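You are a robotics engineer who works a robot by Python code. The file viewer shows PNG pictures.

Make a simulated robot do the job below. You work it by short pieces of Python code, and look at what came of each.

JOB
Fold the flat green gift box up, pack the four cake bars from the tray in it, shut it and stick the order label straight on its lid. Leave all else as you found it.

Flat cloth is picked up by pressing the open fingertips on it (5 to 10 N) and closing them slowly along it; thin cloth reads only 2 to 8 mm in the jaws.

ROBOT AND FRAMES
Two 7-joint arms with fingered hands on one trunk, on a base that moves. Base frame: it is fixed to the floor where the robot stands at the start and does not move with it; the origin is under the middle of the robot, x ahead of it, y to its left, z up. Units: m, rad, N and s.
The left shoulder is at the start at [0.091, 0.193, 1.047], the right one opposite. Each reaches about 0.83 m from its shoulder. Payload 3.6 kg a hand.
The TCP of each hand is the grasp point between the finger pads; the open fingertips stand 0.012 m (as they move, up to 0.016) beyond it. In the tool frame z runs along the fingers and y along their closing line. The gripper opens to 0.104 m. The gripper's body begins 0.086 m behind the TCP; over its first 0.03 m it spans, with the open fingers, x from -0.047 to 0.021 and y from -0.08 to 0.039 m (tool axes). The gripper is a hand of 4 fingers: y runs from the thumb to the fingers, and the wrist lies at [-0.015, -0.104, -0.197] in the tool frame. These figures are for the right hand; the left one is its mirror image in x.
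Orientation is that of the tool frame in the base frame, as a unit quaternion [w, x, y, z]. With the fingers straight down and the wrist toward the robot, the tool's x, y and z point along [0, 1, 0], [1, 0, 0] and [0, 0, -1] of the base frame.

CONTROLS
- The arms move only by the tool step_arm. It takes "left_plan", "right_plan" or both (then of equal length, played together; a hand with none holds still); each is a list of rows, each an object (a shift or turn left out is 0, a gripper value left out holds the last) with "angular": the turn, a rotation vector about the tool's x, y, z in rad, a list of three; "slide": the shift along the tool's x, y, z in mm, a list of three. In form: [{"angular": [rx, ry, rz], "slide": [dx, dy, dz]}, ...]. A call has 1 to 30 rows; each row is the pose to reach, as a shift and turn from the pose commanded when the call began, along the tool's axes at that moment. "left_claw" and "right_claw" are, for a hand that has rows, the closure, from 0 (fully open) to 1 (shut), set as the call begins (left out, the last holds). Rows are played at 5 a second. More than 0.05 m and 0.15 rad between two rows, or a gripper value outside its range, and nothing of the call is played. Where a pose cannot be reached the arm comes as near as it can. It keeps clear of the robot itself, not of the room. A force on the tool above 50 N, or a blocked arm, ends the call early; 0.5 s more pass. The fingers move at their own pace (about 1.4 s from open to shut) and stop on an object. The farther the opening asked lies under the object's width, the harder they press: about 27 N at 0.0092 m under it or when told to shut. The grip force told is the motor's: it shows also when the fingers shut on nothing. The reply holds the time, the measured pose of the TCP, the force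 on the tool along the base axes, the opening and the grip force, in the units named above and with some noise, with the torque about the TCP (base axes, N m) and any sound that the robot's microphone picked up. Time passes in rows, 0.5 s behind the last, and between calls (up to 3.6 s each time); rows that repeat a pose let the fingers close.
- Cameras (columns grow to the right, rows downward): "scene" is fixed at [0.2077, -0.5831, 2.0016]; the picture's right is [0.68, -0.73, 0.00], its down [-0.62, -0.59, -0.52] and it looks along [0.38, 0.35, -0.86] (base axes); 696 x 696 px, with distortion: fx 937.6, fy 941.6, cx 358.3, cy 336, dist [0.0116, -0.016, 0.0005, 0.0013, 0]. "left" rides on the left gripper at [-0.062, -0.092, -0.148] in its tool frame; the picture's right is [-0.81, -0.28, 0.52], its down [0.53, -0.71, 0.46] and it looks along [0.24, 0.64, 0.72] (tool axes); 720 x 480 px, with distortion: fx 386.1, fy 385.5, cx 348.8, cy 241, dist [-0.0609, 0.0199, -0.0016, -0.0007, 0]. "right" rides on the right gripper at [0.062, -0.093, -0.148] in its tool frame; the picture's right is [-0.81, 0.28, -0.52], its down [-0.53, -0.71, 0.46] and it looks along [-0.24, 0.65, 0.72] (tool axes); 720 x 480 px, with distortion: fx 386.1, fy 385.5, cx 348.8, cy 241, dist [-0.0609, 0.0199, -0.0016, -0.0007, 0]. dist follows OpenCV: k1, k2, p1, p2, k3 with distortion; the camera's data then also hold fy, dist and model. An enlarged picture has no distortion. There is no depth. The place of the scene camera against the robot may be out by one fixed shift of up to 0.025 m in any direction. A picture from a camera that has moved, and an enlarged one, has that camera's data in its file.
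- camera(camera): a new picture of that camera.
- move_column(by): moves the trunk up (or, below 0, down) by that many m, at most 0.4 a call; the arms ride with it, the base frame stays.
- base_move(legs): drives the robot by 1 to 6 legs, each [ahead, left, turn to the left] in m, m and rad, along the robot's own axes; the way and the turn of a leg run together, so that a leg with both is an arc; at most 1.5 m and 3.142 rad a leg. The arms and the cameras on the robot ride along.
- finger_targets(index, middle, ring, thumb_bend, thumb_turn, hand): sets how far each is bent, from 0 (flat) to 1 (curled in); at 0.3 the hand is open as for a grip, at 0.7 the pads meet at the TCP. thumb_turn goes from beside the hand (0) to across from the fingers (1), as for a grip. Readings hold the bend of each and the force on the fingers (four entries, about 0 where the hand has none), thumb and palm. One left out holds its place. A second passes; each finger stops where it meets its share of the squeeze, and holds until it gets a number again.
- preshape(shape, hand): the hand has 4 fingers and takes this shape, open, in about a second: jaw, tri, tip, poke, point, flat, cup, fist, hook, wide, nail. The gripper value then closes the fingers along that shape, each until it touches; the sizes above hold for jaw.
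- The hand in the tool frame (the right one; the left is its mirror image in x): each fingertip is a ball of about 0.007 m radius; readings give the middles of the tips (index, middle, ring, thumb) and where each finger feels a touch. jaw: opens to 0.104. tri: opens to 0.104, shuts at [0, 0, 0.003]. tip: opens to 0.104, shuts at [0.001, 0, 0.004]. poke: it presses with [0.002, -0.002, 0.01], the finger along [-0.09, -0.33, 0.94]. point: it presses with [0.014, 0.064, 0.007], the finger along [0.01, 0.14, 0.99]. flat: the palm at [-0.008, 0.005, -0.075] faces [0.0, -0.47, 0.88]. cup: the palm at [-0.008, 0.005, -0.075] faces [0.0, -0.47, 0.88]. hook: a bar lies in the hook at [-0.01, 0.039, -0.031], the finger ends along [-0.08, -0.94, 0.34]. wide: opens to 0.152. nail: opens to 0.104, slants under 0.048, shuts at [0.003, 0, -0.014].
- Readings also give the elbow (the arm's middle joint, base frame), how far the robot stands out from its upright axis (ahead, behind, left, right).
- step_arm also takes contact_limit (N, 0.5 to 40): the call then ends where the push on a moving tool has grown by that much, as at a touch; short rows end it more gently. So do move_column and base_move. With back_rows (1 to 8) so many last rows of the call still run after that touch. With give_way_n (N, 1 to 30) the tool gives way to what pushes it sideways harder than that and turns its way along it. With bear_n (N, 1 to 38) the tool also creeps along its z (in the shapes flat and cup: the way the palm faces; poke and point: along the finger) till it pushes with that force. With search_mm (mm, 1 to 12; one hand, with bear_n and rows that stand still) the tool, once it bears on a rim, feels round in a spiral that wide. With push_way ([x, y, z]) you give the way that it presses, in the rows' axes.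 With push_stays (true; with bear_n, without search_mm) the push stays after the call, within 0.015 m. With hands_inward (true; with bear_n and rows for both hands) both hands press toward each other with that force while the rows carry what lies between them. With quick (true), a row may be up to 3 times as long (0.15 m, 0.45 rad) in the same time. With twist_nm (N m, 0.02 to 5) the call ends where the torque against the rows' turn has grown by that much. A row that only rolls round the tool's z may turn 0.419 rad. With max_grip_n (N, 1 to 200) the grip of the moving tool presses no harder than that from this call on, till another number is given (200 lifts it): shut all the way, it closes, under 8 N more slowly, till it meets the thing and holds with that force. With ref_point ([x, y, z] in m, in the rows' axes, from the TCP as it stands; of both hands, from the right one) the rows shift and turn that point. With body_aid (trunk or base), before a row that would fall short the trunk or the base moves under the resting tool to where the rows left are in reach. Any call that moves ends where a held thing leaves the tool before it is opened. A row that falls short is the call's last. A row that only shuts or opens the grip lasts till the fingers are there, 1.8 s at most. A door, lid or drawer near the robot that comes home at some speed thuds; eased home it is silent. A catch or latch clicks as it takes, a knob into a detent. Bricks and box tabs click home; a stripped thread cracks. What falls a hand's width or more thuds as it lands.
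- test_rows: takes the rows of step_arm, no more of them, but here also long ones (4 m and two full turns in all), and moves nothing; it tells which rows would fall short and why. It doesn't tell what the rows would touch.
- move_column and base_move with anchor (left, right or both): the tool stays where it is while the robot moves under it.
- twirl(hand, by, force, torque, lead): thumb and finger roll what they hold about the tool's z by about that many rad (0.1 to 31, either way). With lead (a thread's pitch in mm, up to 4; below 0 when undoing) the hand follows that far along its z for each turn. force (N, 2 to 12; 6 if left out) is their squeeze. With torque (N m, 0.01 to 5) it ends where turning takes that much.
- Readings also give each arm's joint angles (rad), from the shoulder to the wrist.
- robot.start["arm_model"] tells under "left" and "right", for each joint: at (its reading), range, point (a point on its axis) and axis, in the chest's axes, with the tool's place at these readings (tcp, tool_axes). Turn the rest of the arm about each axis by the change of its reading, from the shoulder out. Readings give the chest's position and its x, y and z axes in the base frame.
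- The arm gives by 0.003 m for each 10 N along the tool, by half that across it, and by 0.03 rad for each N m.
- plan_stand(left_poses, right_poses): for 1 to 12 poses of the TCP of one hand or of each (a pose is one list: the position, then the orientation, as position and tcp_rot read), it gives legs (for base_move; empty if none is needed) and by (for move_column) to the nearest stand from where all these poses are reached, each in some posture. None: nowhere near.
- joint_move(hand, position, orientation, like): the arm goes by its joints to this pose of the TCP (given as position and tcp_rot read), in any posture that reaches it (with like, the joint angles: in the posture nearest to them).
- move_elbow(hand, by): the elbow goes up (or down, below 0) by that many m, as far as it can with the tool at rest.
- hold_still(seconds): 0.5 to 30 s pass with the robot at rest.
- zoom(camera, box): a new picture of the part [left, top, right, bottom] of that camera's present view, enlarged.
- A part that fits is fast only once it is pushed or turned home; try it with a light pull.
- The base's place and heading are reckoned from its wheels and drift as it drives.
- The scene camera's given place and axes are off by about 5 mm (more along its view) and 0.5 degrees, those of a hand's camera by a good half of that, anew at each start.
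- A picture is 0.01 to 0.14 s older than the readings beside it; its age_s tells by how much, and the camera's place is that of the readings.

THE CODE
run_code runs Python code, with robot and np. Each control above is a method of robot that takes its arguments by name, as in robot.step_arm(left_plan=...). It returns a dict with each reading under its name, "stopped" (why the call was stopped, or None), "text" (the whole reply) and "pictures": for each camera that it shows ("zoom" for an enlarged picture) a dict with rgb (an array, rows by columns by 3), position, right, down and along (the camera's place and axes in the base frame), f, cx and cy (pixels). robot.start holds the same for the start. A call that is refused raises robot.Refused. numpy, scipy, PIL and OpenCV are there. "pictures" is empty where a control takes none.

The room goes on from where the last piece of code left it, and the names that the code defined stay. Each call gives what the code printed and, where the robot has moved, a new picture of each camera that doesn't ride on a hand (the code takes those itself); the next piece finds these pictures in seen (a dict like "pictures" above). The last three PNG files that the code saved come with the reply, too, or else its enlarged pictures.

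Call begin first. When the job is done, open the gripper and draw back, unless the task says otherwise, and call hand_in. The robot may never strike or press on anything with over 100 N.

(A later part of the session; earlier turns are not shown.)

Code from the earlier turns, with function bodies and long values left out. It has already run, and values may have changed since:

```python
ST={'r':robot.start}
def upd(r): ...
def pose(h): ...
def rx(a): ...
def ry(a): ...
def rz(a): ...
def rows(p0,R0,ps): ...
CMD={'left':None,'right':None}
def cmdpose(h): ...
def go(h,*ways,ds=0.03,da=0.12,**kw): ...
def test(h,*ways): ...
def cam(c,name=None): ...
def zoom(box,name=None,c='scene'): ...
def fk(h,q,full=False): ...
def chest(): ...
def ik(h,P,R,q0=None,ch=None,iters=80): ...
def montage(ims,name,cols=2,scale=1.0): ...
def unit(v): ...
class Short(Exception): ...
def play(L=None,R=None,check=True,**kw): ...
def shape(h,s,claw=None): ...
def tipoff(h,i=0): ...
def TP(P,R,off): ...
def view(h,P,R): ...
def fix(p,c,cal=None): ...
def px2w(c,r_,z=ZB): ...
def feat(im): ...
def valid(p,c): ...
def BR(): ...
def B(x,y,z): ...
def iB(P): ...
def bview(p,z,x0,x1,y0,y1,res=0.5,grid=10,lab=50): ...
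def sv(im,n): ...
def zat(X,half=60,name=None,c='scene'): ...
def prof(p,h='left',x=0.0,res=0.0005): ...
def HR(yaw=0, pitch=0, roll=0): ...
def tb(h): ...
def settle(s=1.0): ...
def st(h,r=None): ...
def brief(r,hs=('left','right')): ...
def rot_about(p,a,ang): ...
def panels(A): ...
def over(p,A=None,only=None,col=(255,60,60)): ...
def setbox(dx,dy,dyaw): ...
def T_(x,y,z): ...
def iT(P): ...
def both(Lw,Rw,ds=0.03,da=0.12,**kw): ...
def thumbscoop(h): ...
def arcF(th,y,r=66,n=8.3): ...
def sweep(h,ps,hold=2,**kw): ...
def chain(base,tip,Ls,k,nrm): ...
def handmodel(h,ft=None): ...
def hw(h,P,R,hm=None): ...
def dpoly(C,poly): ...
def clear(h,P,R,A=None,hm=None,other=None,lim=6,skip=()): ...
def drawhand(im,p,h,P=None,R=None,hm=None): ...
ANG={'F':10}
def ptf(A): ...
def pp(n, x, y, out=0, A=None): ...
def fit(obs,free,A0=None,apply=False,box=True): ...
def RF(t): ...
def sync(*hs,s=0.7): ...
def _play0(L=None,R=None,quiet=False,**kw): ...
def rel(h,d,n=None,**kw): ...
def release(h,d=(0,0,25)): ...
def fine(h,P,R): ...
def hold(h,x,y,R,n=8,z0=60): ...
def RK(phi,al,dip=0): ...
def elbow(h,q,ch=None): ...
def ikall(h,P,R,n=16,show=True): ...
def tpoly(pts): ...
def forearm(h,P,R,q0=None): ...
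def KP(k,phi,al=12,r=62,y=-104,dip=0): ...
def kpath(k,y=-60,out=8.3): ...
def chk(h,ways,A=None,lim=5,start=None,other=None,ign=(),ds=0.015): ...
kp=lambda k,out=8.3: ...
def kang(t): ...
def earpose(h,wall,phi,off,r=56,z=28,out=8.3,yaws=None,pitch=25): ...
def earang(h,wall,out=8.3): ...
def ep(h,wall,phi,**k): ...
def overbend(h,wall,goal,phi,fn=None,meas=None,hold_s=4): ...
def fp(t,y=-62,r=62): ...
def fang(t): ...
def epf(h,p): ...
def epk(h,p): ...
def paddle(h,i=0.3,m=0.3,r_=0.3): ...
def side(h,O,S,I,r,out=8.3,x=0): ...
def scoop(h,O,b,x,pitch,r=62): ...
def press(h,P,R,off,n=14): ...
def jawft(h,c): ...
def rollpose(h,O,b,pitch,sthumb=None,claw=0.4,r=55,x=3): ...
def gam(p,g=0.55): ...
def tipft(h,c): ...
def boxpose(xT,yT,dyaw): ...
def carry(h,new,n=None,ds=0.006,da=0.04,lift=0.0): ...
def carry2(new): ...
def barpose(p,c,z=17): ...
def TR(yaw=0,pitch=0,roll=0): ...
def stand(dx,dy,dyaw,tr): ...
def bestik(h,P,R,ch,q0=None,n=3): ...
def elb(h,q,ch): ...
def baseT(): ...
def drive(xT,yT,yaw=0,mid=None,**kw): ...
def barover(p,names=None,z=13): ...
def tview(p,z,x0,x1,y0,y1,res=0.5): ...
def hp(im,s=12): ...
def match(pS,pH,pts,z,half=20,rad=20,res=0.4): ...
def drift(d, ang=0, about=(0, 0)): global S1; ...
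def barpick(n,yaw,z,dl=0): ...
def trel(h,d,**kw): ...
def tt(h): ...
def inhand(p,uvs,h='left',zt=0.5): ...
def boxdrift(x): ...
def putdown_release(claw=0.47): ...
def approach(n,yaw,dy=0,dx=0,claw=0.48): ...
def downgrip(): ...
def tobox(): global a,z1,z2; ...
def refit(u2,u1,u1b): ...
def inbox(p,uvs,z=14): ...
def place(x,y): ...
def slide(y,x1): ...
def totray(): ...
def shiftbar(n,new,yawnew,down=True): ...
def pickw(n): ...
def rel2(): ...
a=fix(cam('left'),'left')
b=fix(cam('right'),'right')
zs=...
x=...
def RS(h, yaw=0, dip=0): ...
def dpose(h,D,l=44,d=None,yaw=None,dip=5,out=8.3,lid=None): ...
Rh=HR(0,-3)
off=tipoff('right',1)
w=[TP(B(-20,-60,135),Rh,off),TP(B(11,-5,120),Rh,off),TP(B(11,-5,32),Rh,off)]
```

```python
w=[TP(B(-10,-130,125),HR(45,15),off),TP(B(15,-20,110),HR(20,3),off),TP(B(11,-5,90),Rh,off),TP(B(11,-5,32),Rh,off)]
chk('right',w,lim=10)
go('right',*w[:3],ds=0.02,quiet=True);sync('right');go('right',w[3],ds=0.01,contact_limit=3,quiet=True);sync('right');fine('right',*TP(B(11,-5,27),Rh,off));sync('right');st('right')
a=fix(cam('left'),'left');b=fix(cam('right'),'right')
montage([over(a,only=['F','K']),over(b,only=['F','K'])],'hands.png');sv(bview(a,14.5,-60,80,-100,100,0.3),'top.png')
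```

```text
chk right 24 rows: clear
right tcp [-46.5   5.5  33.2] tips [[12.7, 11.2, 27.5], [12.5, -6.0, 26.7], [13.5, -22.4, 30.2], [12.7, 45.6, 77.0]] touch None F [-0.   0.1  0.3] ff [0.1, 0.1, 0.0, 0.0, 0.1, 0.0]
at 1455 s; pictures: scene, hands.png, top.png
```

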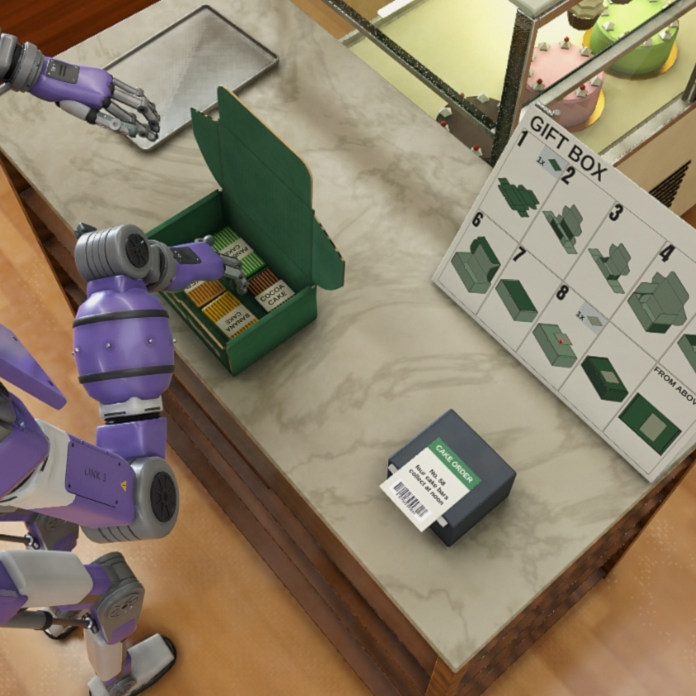

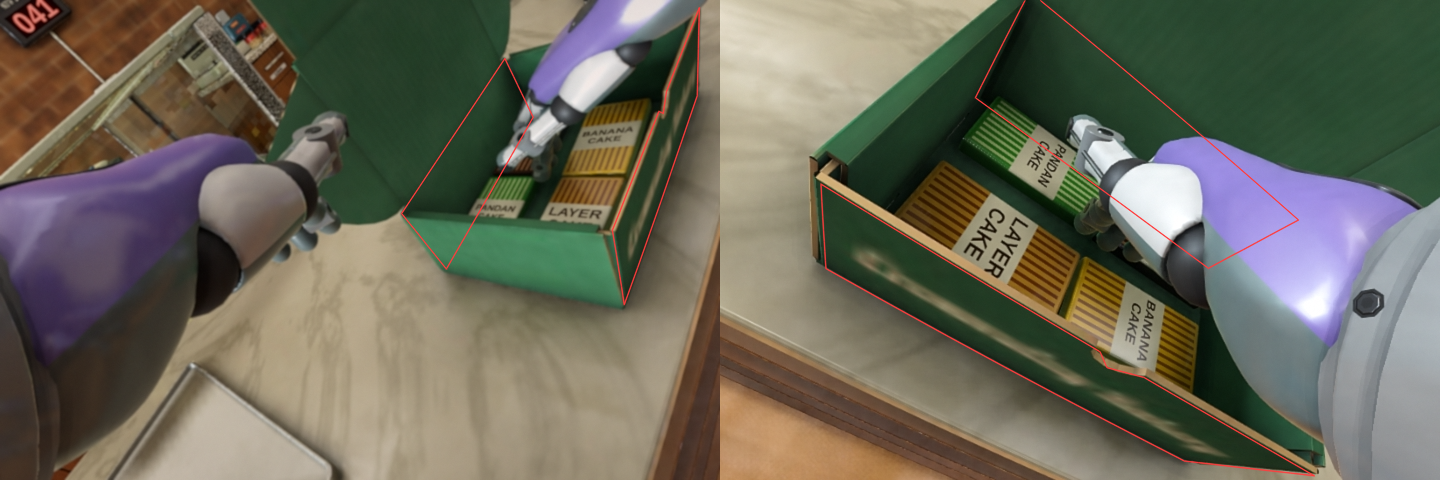

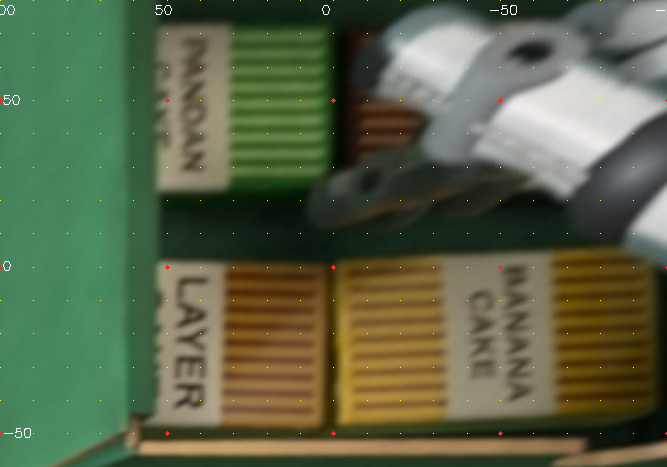

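```python
def holdgap(h,y,n=14):
    Rh=HR(0,-3);off=tipoff(h,1)
    r=go(h,TP(B(10.5,y,5),Rh,off),ds=0.002,contact_limit=2.5,quiet=True);st(h)
    if tb(h)[1,2]>13.5: print('HIGH');return False
    r=play(**{h[0].upper():[cmdpose(h)]*8},bear_n=n,push_stays=True,check=False);return True
if holdgap('right',-5):
    w=[dpose('left',-20,d=110),dpose('left',-20)]
    chk('left',w,lim=10)
    go('left',w[0],quiet=True);go('left',w[1],ds=0.01,contact_limit=3,quiet=True);sync('left');st('left');st('right')
a=fix(cam('left'),'left');b=fix(cam('right'),'right')
montage([over(a,only=['F','K','Lid','Dl']),over(b,only=['F','K','Lid','Dl'])],'hands.png');SB=zat(B(40,50,100),110,'s_box.png')
```

```text
right tcp [-48.9   7.5  17.4] tips [[10.3, 13.3, 11.5], [10.1, -3.9, 10.6], [11.1, -20.3, 13.9], [10.4, 47.4, 61.2]] touch [None, [12.6, 0.5, 2.9], None, None] F [-0.2 -0.7  0.2] ff [0.1, 0.4, 0.0, 0.1, 0.0, 0.1]
right tcp [-48.    7.4  13.9] tips [[11.4, 13.1, 9.9], [10.7, -3.9, 9.6], [12.1, -20.6, 12.4], [10.0, 47.1, 59.6]] touch [None, [13.0, -1.6, 2.0], None, None] F [-2.  -0.1 11.6] ff [0.0, 13.5, 0.0, 0.0, 0.0, 0.0]
   t 1459.6 stopped: None {'right_still pressing with': 14}
chk left 20 rows: ik-err -17@14
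Traceback (most recent call last):
  File "code165", line 10, in <module>
    go('left',w[0],quiet=True);go('left',w[1],ds=0.01,contact_limit=3,quiet=True);sync('left');st('left');st('right')
    ~~^^^^^^^^^^^^^^^^^^^^^^^^
  File "code6", line 62, in go
    return play(**{h[0].upper():ps},**kw)
  File "code13", line 10, in play
    if 'every row is in reach' not in t: raise Short(t)
                                         ^^^^^^^^^^^^^^
Short: left hand would fall short: row 13 (row 13: the arm is stretched; short by 0.007 m and 0.105 rad; the last pose is in reach with the trunk moved by -0.1 m; with body_aid the robot looks for a place from which the rows are in reach)
left fingertips at the last pose, as now bent (base frame): [[0.769, 0.255, 0.976], [0.77, 0.255, 0.959], [0.774, 0.259, 0.942], [0.794, 0.294, 1.014]]
at 1460 s; pictures: scene
```

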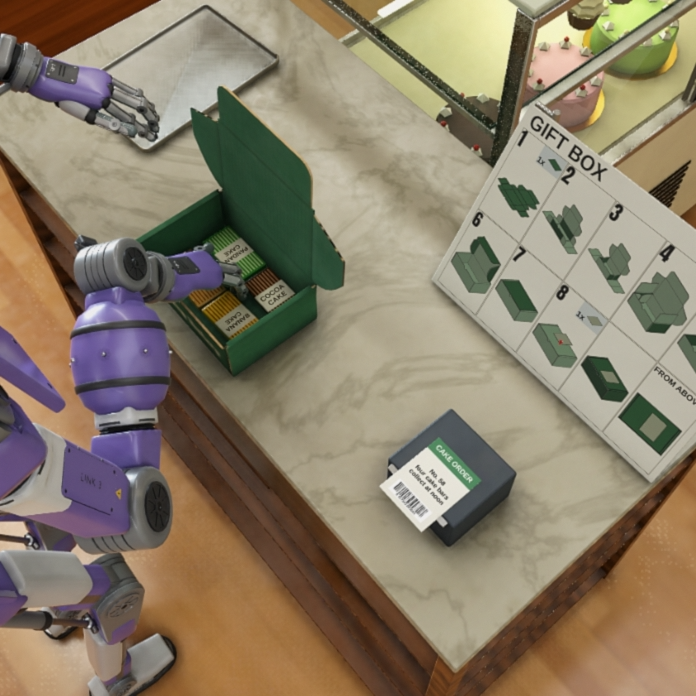

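```python
offL=tipoff('left',1)
w=[TP(B(40,215,126),RS('left',0,15),offL),TP(B(100,200,124),RS('left',-15,5),offL),TP(B(98,152,124),RS('left',-26,5),offL)]
chk('left',w,lim=10)
go('left',*w[:2],quiet=True);go('left',w[2],ds=0.01,contact_limit=3,quiet=True);sync('left');st('left');st('right')
a=fix(cam('left'),'left');b=fix(cam('right'),'right')
montage([over(a,only=['F','K','Lid','Dl']),over(b,only=['F','K','Lid','Dl'])],'hands.png');SB=zat(B(40,50,100),110,'s_box.png')
```

```text
chk left 22 rows: f02-Dl 5@21, f12-Dl 7@21, f01-Dl 6@21
left tcp [ 48.2 179.2 135.1] tips [[100.0, 150.7, 141.9], [100.2, 150.2, 124.1], [103.5, 155.2, 107.7], [117.3, 194.1, 179.5]] touch None F [0.1 0.  0.2] ff [0.1, 0.1, 0.0, 0.0, 0.0, 0.0]
right tcp [-47.2   8.9  12. ] tips [[10.7, 14.7, 8.3], [12.2, -1.8, 10.9], [12.9, -19.0, 10.5], [10.7, 48.7, 57.7]] touch [[9.2, 14.9, 2.7], [13.1, -1.5, 3.1], None, None] F [-0.4  0.2 13.4] ff [2.9, 10.8, 0.1, 0.1, 0.0, 0.0]
at 1467 s; pictures: scene, hands.png, s_box.png
```

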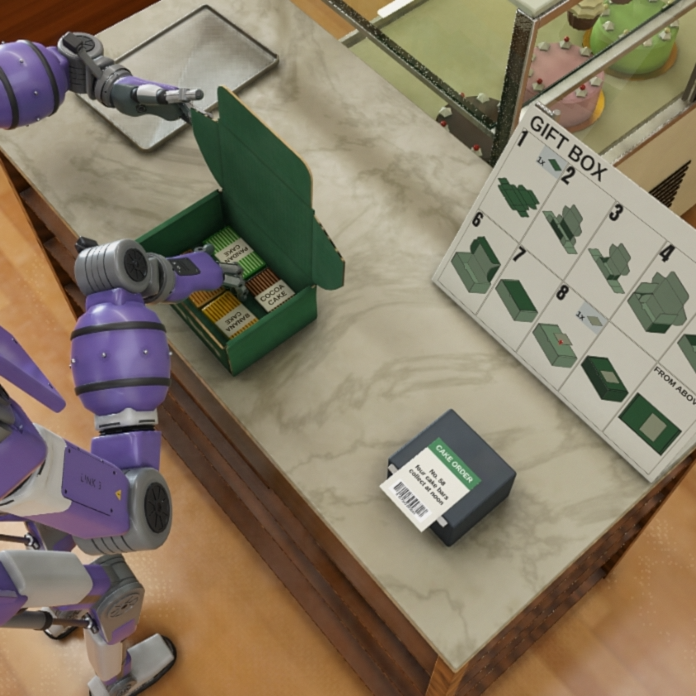

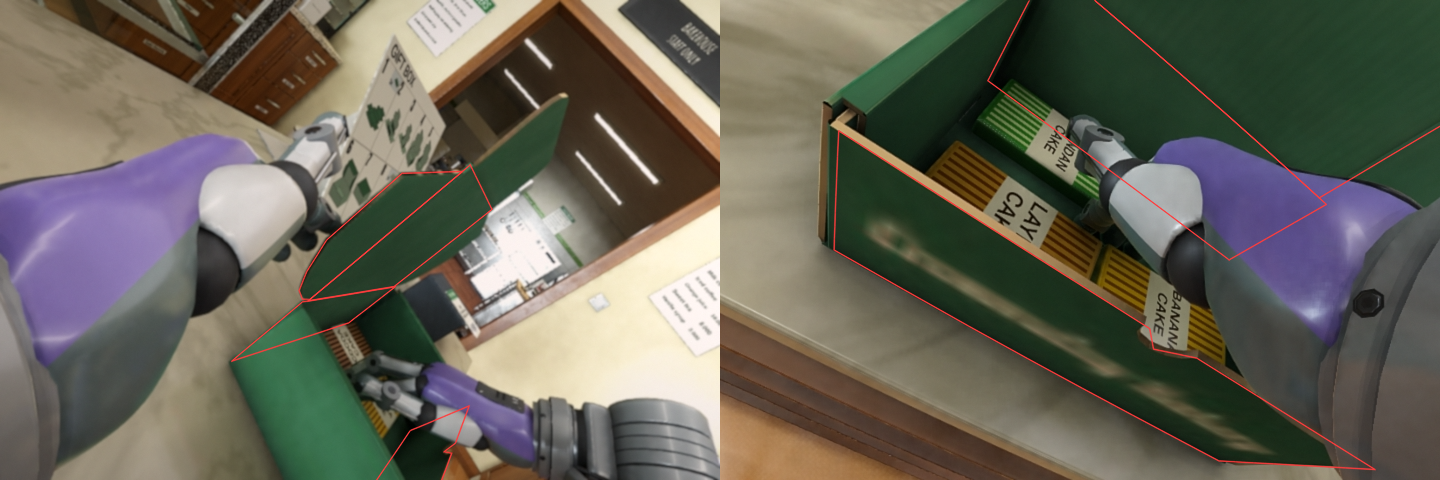

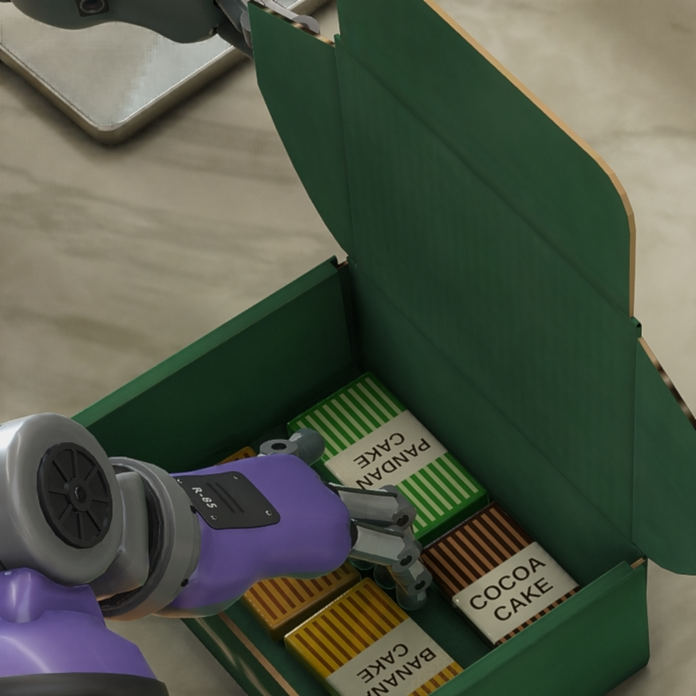

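```python
w=[dpose('left',D) for D in(0,10,20,30,40,50)]
r=go('left',*w,ds=0.004,da=0.05,contact_limit=10);settle(1.0);st('left');st('right')
a=fix(cam('left'),'left');A=dict(ANG,Dl=50)
SB=zat(B(40,50,140),110,None);sv(over(SB,A,only=['F','K','Lid','Dl','T']),'s_box.png');sv(over(a,A,only=['F','K','Lid','Dl','T']),'l_box.png')
```

```text
left tcp [ -1.9 146.1 136.1] tips [[55.5, 138.4, 140.9], [56.9, 139.4, 125.5], [58.2, 144.4, 108.7], [57.2, 185.1, 180.3]] touch [[50.7, 136.0, 141.2], [52.6, 137.0, 123.4], None, None] F [ 1.8  1.6 -1.2] ff [0.4, 2.5, 0.1, 0.1, 0.0, 0.0]
   t 1470.6 stopped: None {'right_still pressing with': 14}
left tcp [ -2.1 145.9 136. ] tips [[55.3, 138.0, 140.7], [56.9, 138.0, 124.0], [58.1, 143.9, 107.2], [57.2, 184.8, 180.1]] touch [[49.9, 135.6, 140.0], [51.5, 136.3, 124.5], None, None] F [2.2 2.5 0. ] ff [1.3, 1.8, 0.1, 0.0, 0.0, 0.0]
right tcp [-47.8   9.7  10.7] tips [[10.7, 14.7, 7.6], [12.3, -3.1, 9.9], [12.4, -18.1, 8.9], [10.1, 49.4, 56.5]] touch [[13.9, 17.1, 2.5], [12.4, 1.0, 2.5], None, None] F [-3.2 -0.3 13.2] ff [11.4, 1.6, 0.1, 0.1, 0.0, 0.0]
at 1472 s; pictures: scene, s_box.png, l_box.png
```

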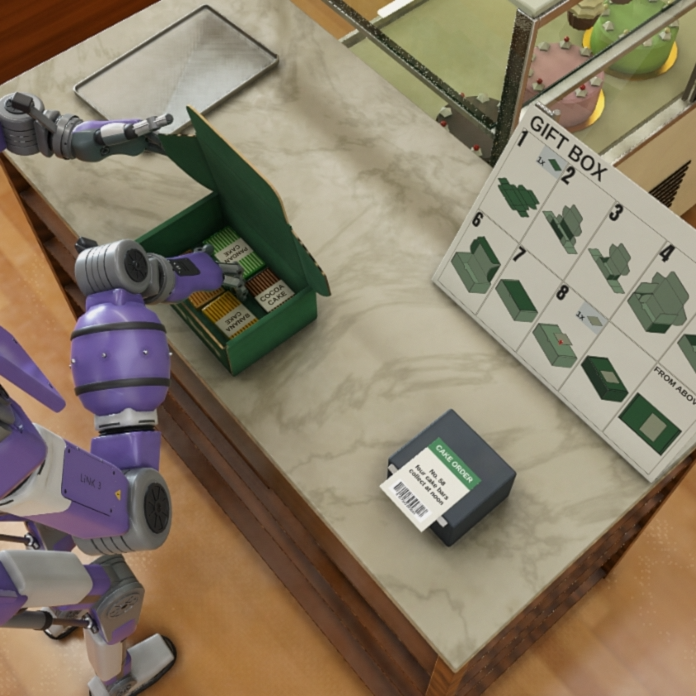

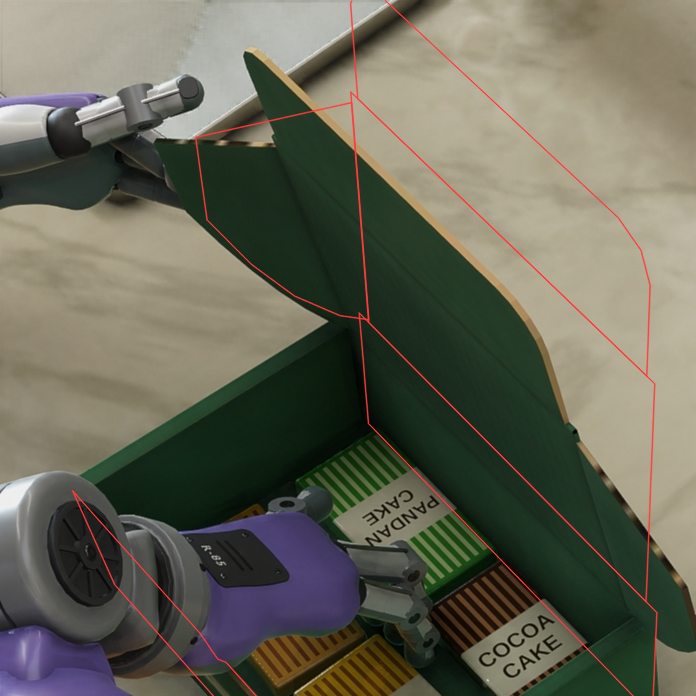

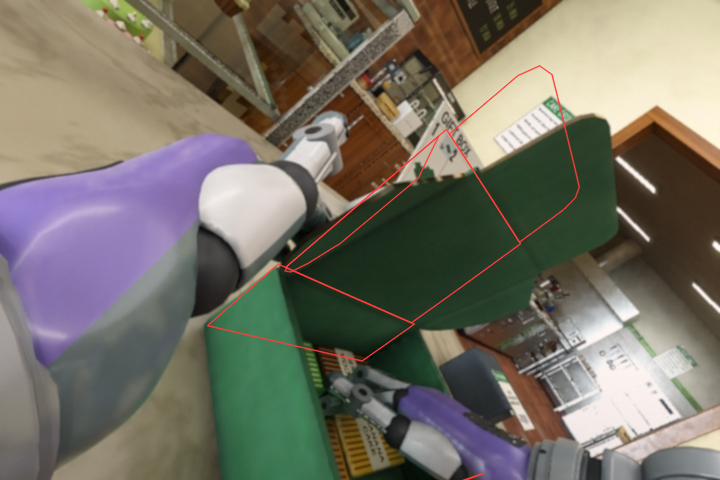

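```python
x=fit([(SB,(273,137),'Lid',295,102),(SB,(577,432),'Lid',295,-102),(SB,(157,141),'Dl',265,170),(SB,(338,322),'K',152,109.5),(SB,(250,50),'T',361,91)],['K','Lid','Dl','T'],A0=A,box=False)
A=dict(ANG,K=x[3],Lid=x[4],Dl=x[5],T=x[6])
sv(over(SB,A,only=['F','K','Lid','Dl','T','Dr']),'s_box.png');sv(over(a,A,only=['F','K','Lid','Dl','T','Dr']),'l_box.png')
```

```text
box [-0.  0.  0.] {'K': 93.4, 'Lid': 3.5, 'Dl': 26.4, 'T': 1.0} res mm [ 0.9 -0.1  0.1  1.  -1.1 -0.7  1.   0.9 -0.4 -0.6]
at 1472 s; pictures: s_box.png, l_box.png
```

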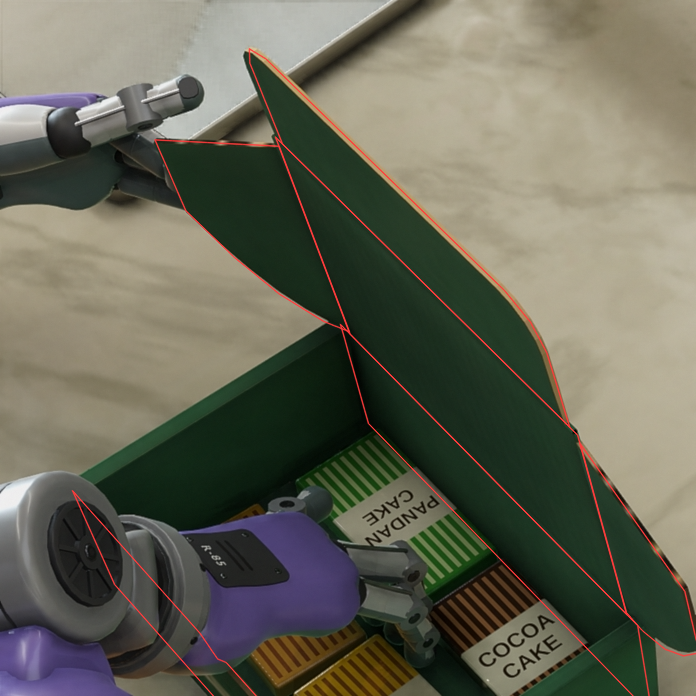

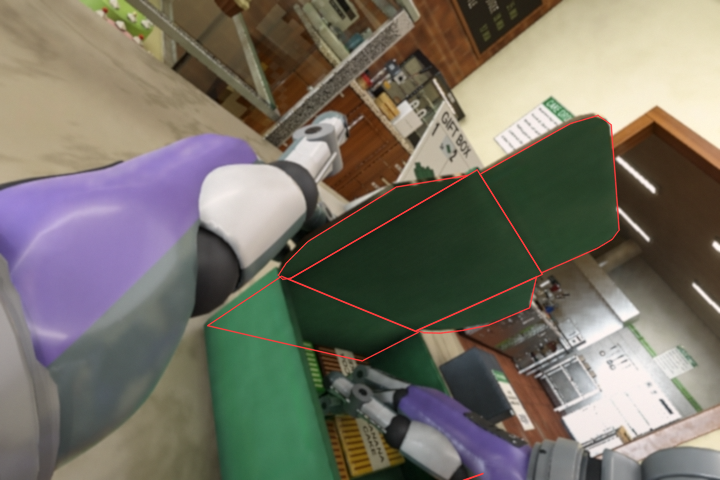

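```python
ANG0=dict(ANG);ANG.update(K=93.4,Lid=3.5)
w=[dpose('left',D,yaw=np.interp(D,[26,60,115],[-5,0,15]),d=np.interp(D,[26,60],[44,40])) for D in(35,45,55,65,75,85,92)]
print([np.round(iB(p+R@offL)).tolist() for p,R in w])
r=go('left',*w,ds=0.004,da=0.05,contact_limit=10);settle(1.0);st('left');st('right')
a=fix(cam('left'),'left');A=dict(ANG,Dl=88)
SB=zat(B(40,50,140),110,None);sv(over(SB,A,only=['F','K','Lid','Dl','T']),'s_box.png');sv(over(a,A,only=['F','K','Lid','Dl','T']),'l_box.png')
```

```text
[[46.0, 142.0, 122.0], [40.0, 137.0, 121.0], [35.0, 132.0, 120.0], [31.0, 126.0, 120.0], [27.0, 120.0, 119.0], [25.0, 113.0, 119.0], [23.0, 109.0, 119.0]]
left tcp [-35.4 105.7 130.1] tips [[22.8, 111.0, 136.5], [24.4, 113.0, 119.1], [22.8, 117.0, 101.7], [13.4, 157.2, 174.1]] touch [[21.8, 104.8, 136.0], [27.5, 104.8, 123.8], None, None] F [0.7 1.4 0.2] ff [1.0, 1.2, 0.0, 0.1, 0.0, 0.0]
   t 1476.3 stopped: None {'right_still pressing with': 14}
left tcp [-35.2 106.  128.9] tips [[24.0, 111.2, 135.0], [23.7, 113.1, 119.7], [22.9, 117.3, 100.5], [13.7, 157.3, 173.0]] touch [None, [27.1, 105.4, 122.5], None, None] F [0.8 2.  0.8] ff [0.2, 1.5, 0.0, 0.0, 0.0, 0.1]
right tcp [-49.5   8.2  10.3] tips [[9.9, 13.7, 6.9], [11.8, -4.8, 10.8], [11.2, -20.1, 9.0], [8.4, 48.1, 56.0]] touch [[11.8, 13.4, 3.5], [12.8, -0.1, 3.5], [14.1, -22.8, 2.4], None] F [-2.5 -0.  13.4] ff [10.6, 1.5, 1.3, 0.0, 0.1, 0.1]
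at 1477 s; pictures: scene, s_box.png, l_box.png
```

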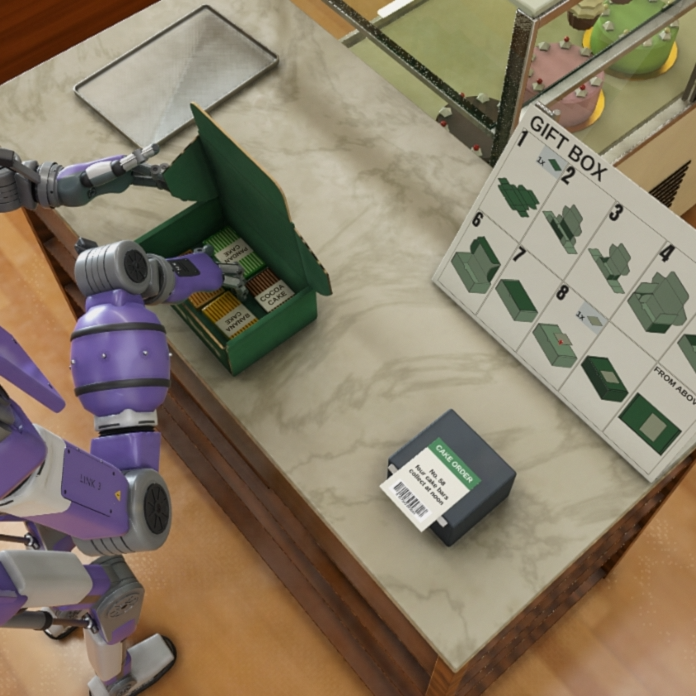

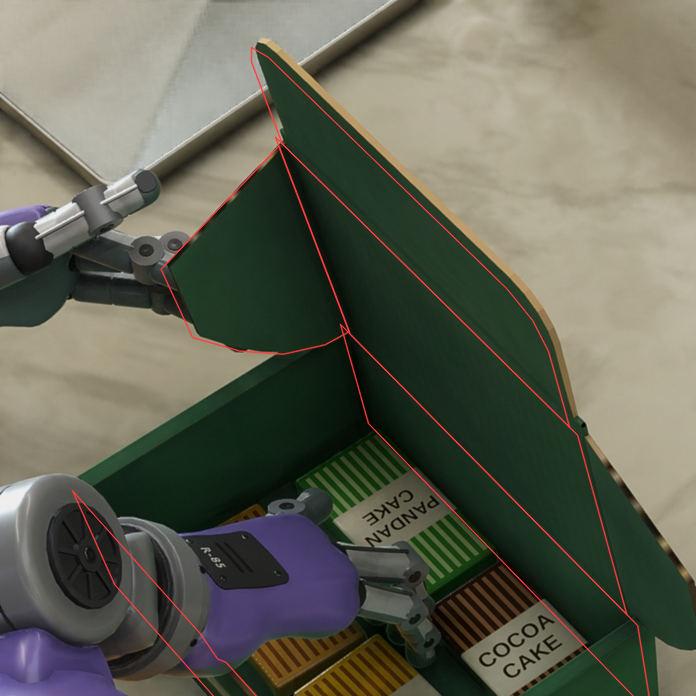

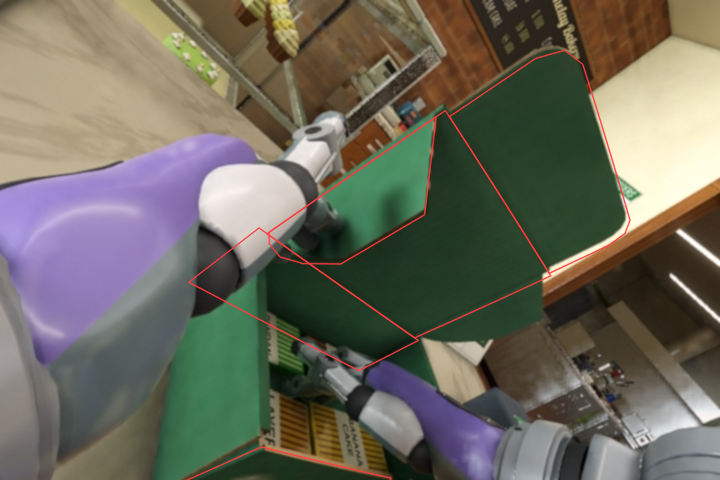

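```python
ANG.update(K=92.5,Lid=2.5)
w=[dpose('left',D,d=42) for D in(100,108,116)]
r=go('left',*w,ds=0.004,da=0.05,contact_limit=10,quiet=True);settle(4.0);st('left')
SB1=zat(B(40,50,140),110,None);A=dict(ANG,Dl=111);i1=over(SB1,A,only=['K','Lid','Dl'])
w=[dpose('left',D,d=42) for D in(105,90,75,60)]
go('left',*w,ds=0.005,da=0.06,quiet=True);sync('left');st('left')
a=fix(cam('left'),'left');A=dict(ANG,Dl=85)
SB=zat(B(40,50,140),110,None);montage([i1,over(SB,A,only=['K','Lid','Dl'])],'s_box.png');sv(over(a,A,only=['F','K','Lid','Dl','T']),'l_box.png')
```

```text
left tcp [-33.8  78.5 129.2] tips [[19.9, 88.4, 135.0], [23.9, 92.1, 120.0], [22.7, 96.0, 100.8], [9.0, 135.2, 173.1]] touch [None, [28.2, 84.1, 123.1], None, None] F [0.  1.9 0.2] ff [0.0, 1.4, 0.0, 0.0, 0.0, 0.0]
left tcp [-25.7 132.2 129.4] tips [[31.5, 129.0, 135.4], [32.6, 129.3, 119.1], [33.4, 134.6, 100.8], [30.4, 175.8, 173.2]] touch None F [ 0.1 -0.2 -0.1] ff [0.1, 0.0, 0.0, 0.1, 0.0, 0.0]
at 1488 s; pictures: scene, s_box.png, l_box.png
```

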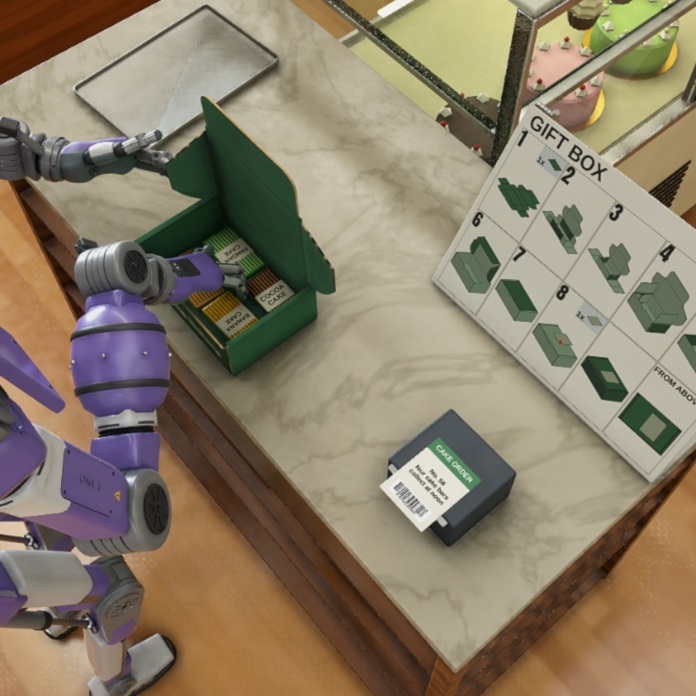

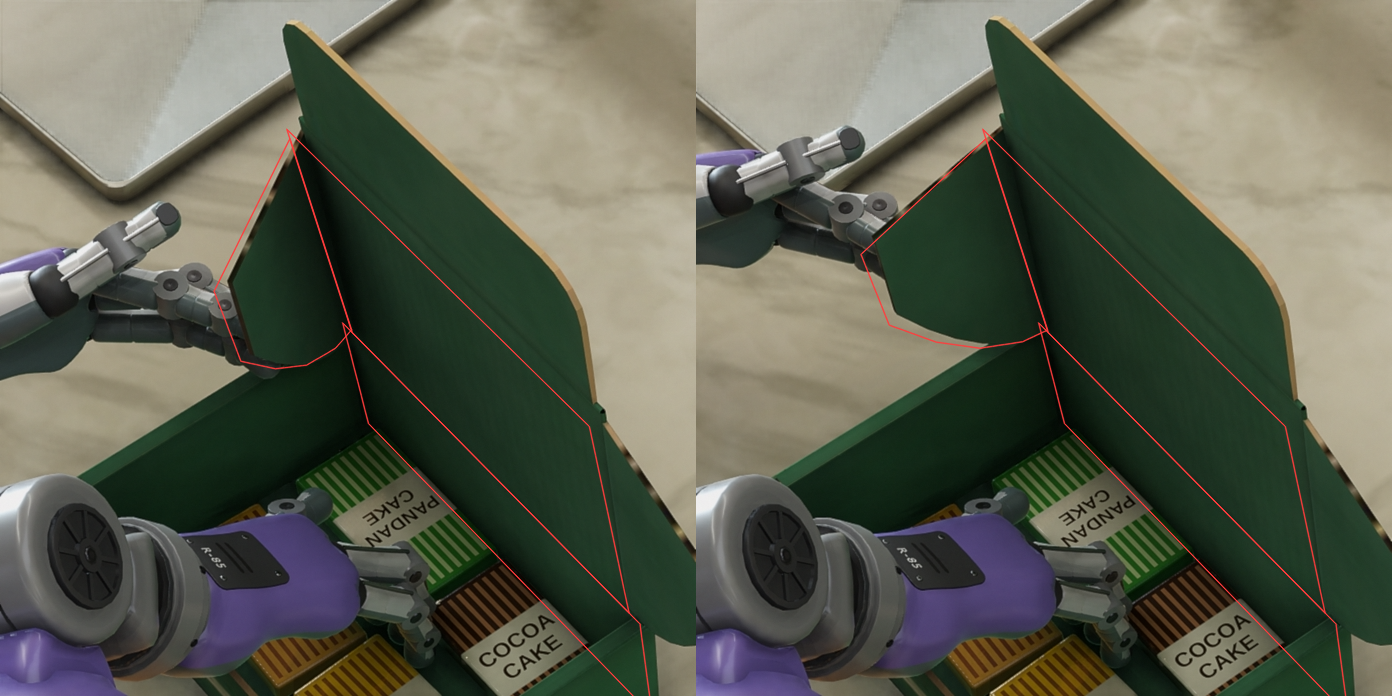

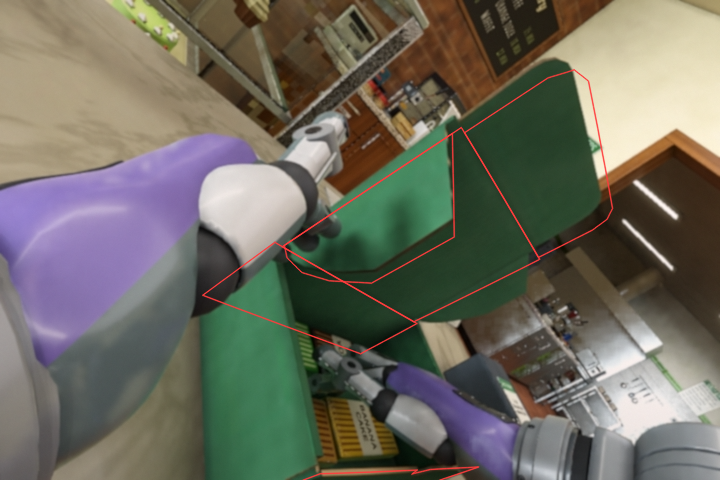

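```python
x1=fit([(SB1,(301,116),'Lid',295,102),(SB1,(603,408),'Lid',295,-102),(SB1,(229,280),'Dl',265,170),(SB1,(246,349),'Dl',215,170)],['K','Lid','Dl'],A0=dict(A,Dl=110),box=False)
x=fit([(SB,(306,115),'Lid',295,102),(SB,(608,405),'Lid',295,-102),(SB,(176,236),'Dl',265,170),(SB,(199,311),'Dl',215,170),(a,(447,219),'Dl',265,170)],['K','Lid','Dl'],A0=A,box=False)
```

```text
box [-0.  0.  0.] {'K': 92.3, 'Lid': -0.6, 'Dl': 111.7} res mm [ 0.9  1.   1.2  2.3 -0.8 -1.1  0.8  1.1]
box [0. 0. 0.] {'K': 89.4, 'Lid': 3.3, 'Dl': 82.7} res mm [-0.1  0.8  0.3  2.9  0.5 -0.4  0.9 -1.   1.1 -0.5]
at 1488 s; pictures: none, as the robot has not moved
```

```python
w=[dpose('left',D,d=42) for D in(80,100,110,120)]
r=go('left',*w,ds=0.004,da=0.05,contact_limit=10,quiet=True);settle(4.0);st('left')
w=[dpose('left',D,d=42) for D in(105,90,75)]
go('left',*w,ds=0.005,da=0.06,quiet=True)
go('left',TP(B(20,190,150),RS('left',10,15),offL),quiet=True);sync('left')
ANG.update(K=92.2,Lid=0.6,Dl=86)
a=fix(cam('left'),'left')
SB=zat(B(40,50,140),110,None);sv(over(SB,only=['K','Lid','Dl']),'s_box.png');sv(over(a,only=['F','K','Lid','Dl','T']),'l_box.png')
```

```text
left tcp [-32.6  77.3 128.1] tips [[21.7, 86.6, 133.8], [24.6, 89.7, 118.4], [24.0, 95.2, 100.1], [10.0, 133.4, 172.9]] touch [None, [29.1, 82.8, 121.0], None, None] F [-0.2  1.1  0.2] ff [0.0, 1.2, 0.0, 0.0, 0.0, 0.0]
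at 1500 s; pictures: scene, s_box.png, l_box.png
```

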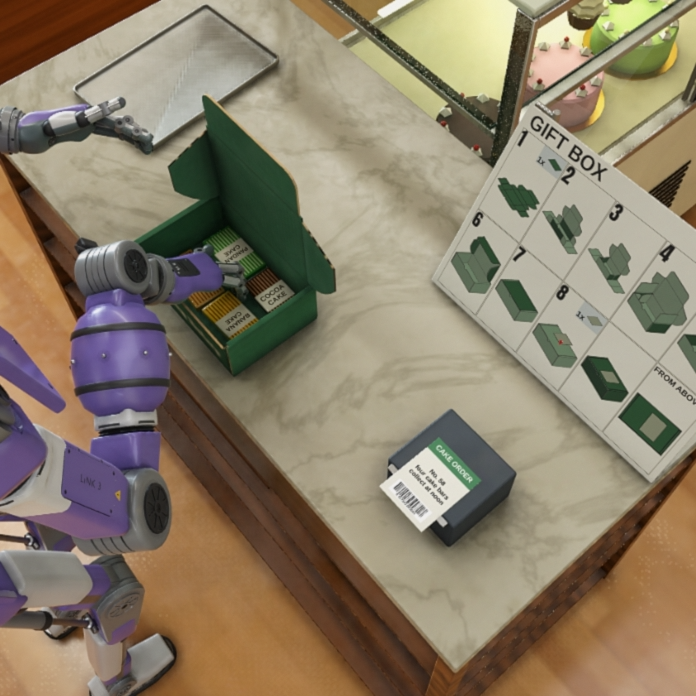

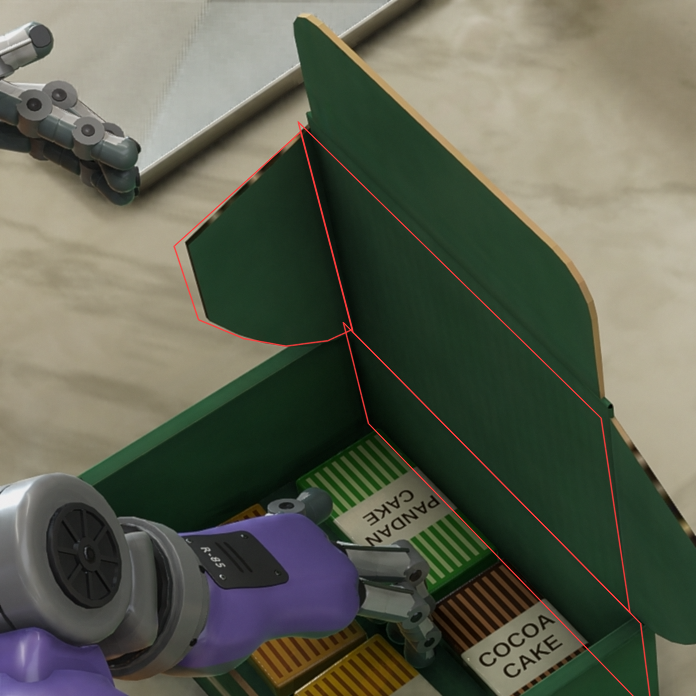

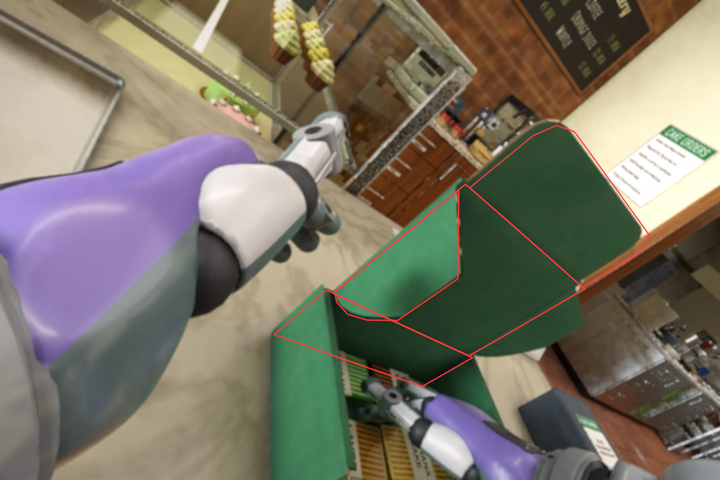

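```python
x=fit([(SB,(308,114),'Lid',295,102),(SB,(611,403),'Lid',295,-102),(SB,(186,243),'Dl',265,170),(SB,(207,319),'Dl',215,170),(a,(461,275),'Dl',265,170),(SB,(345,322),'K',152,109.5)],['K','Lid','Dl'],box=False)
ANG.update(K=float(x[3]),Lid=float(x[4]),Dl=float(x[5]))
def unhold(h):
    CMD[h]=None;p,R=pose(h);go(h,(p+[0,0,0.022],R),ds=0.006,quiet=True,check=False);sync(h);st(h)
unhold('right')
offR=tipoff('right',1);print(ST['r']['right_fingertips'])
w=[TP(B(8,-5,95),Rh,offR),TP(B(5,-30,115),HR(20,5),offR),TP(B(0,-140,130),HR(45,15),offR),TP(B(40,-215,126),RS('right',0,15),offR)]
chk('right',w,lim=10)
go('right',*w,ds=0.02,quiet=True);sync('right')
w=[TP(B(-20,190,150),HR(-50,15),offL),TP(B(-25,110,130),HR(-45,15),offL),TP(B(5,10,110),HR(-20,3),offL),TP(B(11,2,90),Rh,offL),TP(B(11,2,32),Rh,offL)]
chk('left',w,lim=10)
```

```text
box [-0.  0.  0.] {'K': 91.5, 'Lid': -0.5, 'Dl': 89.4} res mm [ 0.2  0.4  0.2  2.9  0.3 -0.1  0.3 -0.3  0.5 -0.9 -0.1 -0.5]
  off right [ 1.5 -1.4 -8. ] ang 2.2
right tcp [-46.9   8.1  24.2] tips [[13.7, 13.9, 19.0], [14.0, -5.2, 22.3], [12.2, -20.1, 22.4], [12.5, 47.9, 68.0]] touch None F [ 0.  -0.  -0.1] ff [0.0, 0.1, 0.0, 0.0, 0.0, 0.1]
[[0.006, 0.0607, 0.002], [-0.0131, 0.0609, -0.0013], [-0.028, 0.0592, -0.0013], [0.04, 0.0569, -0.0468]]
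chk right 33 rows: clear
chk left 39 rows: f22-Dl 3@23, f21-Dl 3@23, f20-Dl 6@24
at 1509 s; pictures: scene
```

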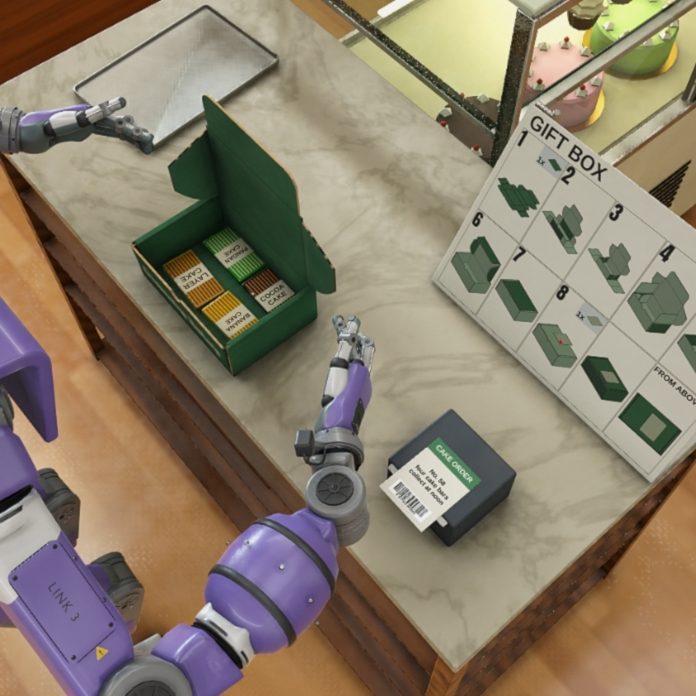

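```python
upd(robot.finger_targets(hand='right',index=0.3,middle=0.3,ring=0.3));r=settle(1.0);print(r['right_fingertips'],r['left_fingertips'])
upd(robot.finger_targets(hand='left',index=0.3,middle=0.3,ring=0.3));r=settle(1.0);print(r['left_fingertips'])
offL=tipoff('left',1);offR=tipoff('right',1)
w=[TP(B(-25,190,150),HR(-50,15),offL),TP(B(-40,80,130),HR(-45,15),offL),TP(B(0,0,110),HR(-22,5),offL),TP(B(11,2,90),Rh,offL),TP(B(11,2,32),Rh,offL)]
chk('left',w,lim=10)
go('left',*w[:4],ds=0.02,quiet=True);sync('left');go('left',w[4],ds=0.01,contact_limit=3,quiet=True);sync('left');fine('left',*TP(B(11,2,27),Rh,offL));sync('left');st('left')
for D in(-15,0,30,60,90,115):
    P,R=dpose('right',D,dip=16,l=42);A=dict(ANG,Dr=max(D,0));print(D,np.round(iB(P+np.array(ST['r']['right_fingertips'])@R.T)).tolist(),clear('right',P,R,A,lim=25),forearm('right',P,R))
b=fix(cam('right'),'right');sv(over(b,only=['F','K','Lid','Dr']),'r_box.png');SB=zat(B(10,0,30),60,'s_box.png')
```

```text
[[0.0059, 0.0579, 0.0026], [-0.0113, 0.0596, 0.004], [-0.0283, 0.0597, 0.0005], [0.04, 0.0569, -0.0468]] [[-0.0056, 0.0593, 0.0036], [0.0098, 0.0582, 0.0037], [0.0284, 0.0592, 0.0], [-0.0402, 0.0559, -0.0472]]
[[-0.0056, 0.0593, 0.0036], [0.0116, 0.0577, 0.0041], [0.0284, 0.0592, 0.0], [-0.0402, 0.0559, -0.0472]]
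chk left 41 rows: clear
left tcp [-47.7 -10.4  35.9] tips [[11.3, -16.0, 29.1], [9.7, 1.2, 28.7], [11.5, 18.0, 32.7], [10.6, -50.6, 80.1]] touch None F [-0.2  0.4 -0.3] ff [0.1, 0.1, 0.0, 0.1, 0.0, 0.0]
-15 [[88.0, -144.0, 139.0], [91.0, -146.0, 122.0], [95.0, -153.0, 107.0], [105.0, -178.0, 185.0]] [('f00', 'Dr', 22.5), ('f01', 'Dr', 14.3), ('f02', 'Dr', 9.4), ('f11', 'Dr', 23.6), ('f12', 'Dr', 12.2), ('f22', 'Dr', 16.7)] ('ik 0.000 m 0.54', {}, 'elbow', array([-249., -361.,  195.]))
0 [[76.0, -148.0, 139.0], [79.0, -150.0, 122.0], [83.0, -157.0, 106.0], [93.0, -182.0, 185.0]] [('f00', 'Dr', 14.5), ('f01', 'Dr', 2.1), ('f02', 'Dr', -2.8), ('f11', 'Dr', 11.5), ('f12', 'Dr', 0.0), ('f21', 'Dr', 17.6), ('f22', 'Dr', 6.9), ('t1', 'Dr', 24.2), ('t2', 'Dr', 17.9)] ('ik 0.000 m 0.55', {}, 'elbow', array([-262., -367.,  191.]))
30 [[53.0, -141.0, 138.0], [56.0, -144.0, 121.0], [58.0, -152.0, 106.0], [62.0, -179.0, 185.0]] [('f00', 'Dr', 18.8), ('f01', 'Dr', 5.7), ('f02', 'Dr', -3.3), ('f11', 'Dr', 14.1), ('f12', 'Dr', 0.0), ('f21', 'Dr', 18.4), ('f22', 'Dr', 6.5), ('t2', 'Dr', 22.6)] ('ik 0.000 m 0.80', {}, 'elbow', array([-345., -357.,  155.]))
60 [[39.0, -126.0, 138.0], [40.0, -129.0, 121.0], [40.0, -137.0, 106.0], [38.0, -164.0, 185.0]] [('f01', 'Dr', 8.7), ('f02', 'Dr', -3.6), ('f11', 'Dr', 15.6), ('f12', 'Dr', 0.0), ('f21', 'Dr', 20.4), ('f22', 'Dr', 7.0)] ('ik 0.000 m 0.57', {}, 'elbow', array([-411., -356.,  151.]))
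90 [[30.0, -107.0, 138.0], [31.0, -110.0, 121.0], [30.0, -118.0, 106.0], [23.0, -144.0, 184.0]] [('f22', 'Or', 18.4), ('f22', 'Sr', 18.4), ('f22', 'Ir', 20.4), ('f01', 'Dr', 11.6), ('f02', 'Dr', -3.6), ('f11', 'Dr', 15.6), ('f12', 'Dr', 0.0), ('f21', 'Dr', 23.5), ('f22', 'Dr', 8.0)] ('ik 0.000 m 0.41', {}, 'elbow', array([-338., -476.,  288.]))
115 [[30.0, -89.0, 138.0], [31.0, -93.0, 121.0], [29.0, -100.0, 106.0], [19.0, -125.0, 184.0]] [('f21', 'Or', 21.5), ('f22', 'Or', 19.7), ('f21', 'Sr', 21.5), ('f22', 'Sr', 18.3), ('f21', 'Ir', 22.9), ('f22', 'Ir', 18.3), ('f01', 'Dr', 12.6), ('f02', 'Dr', -3.1), ('f11', 'Dr', 13.7), ('f12', 'Dr', 0.1), ('f21', 'Dr', 23.9), ('f22', 'Dr', 8.1)] ('ik 0.000 m 0.33', {}, 'elbow', array([-304., -470.,  292.]))
at 1526 s; pictures: scene, r_box.png, s_box.png
```

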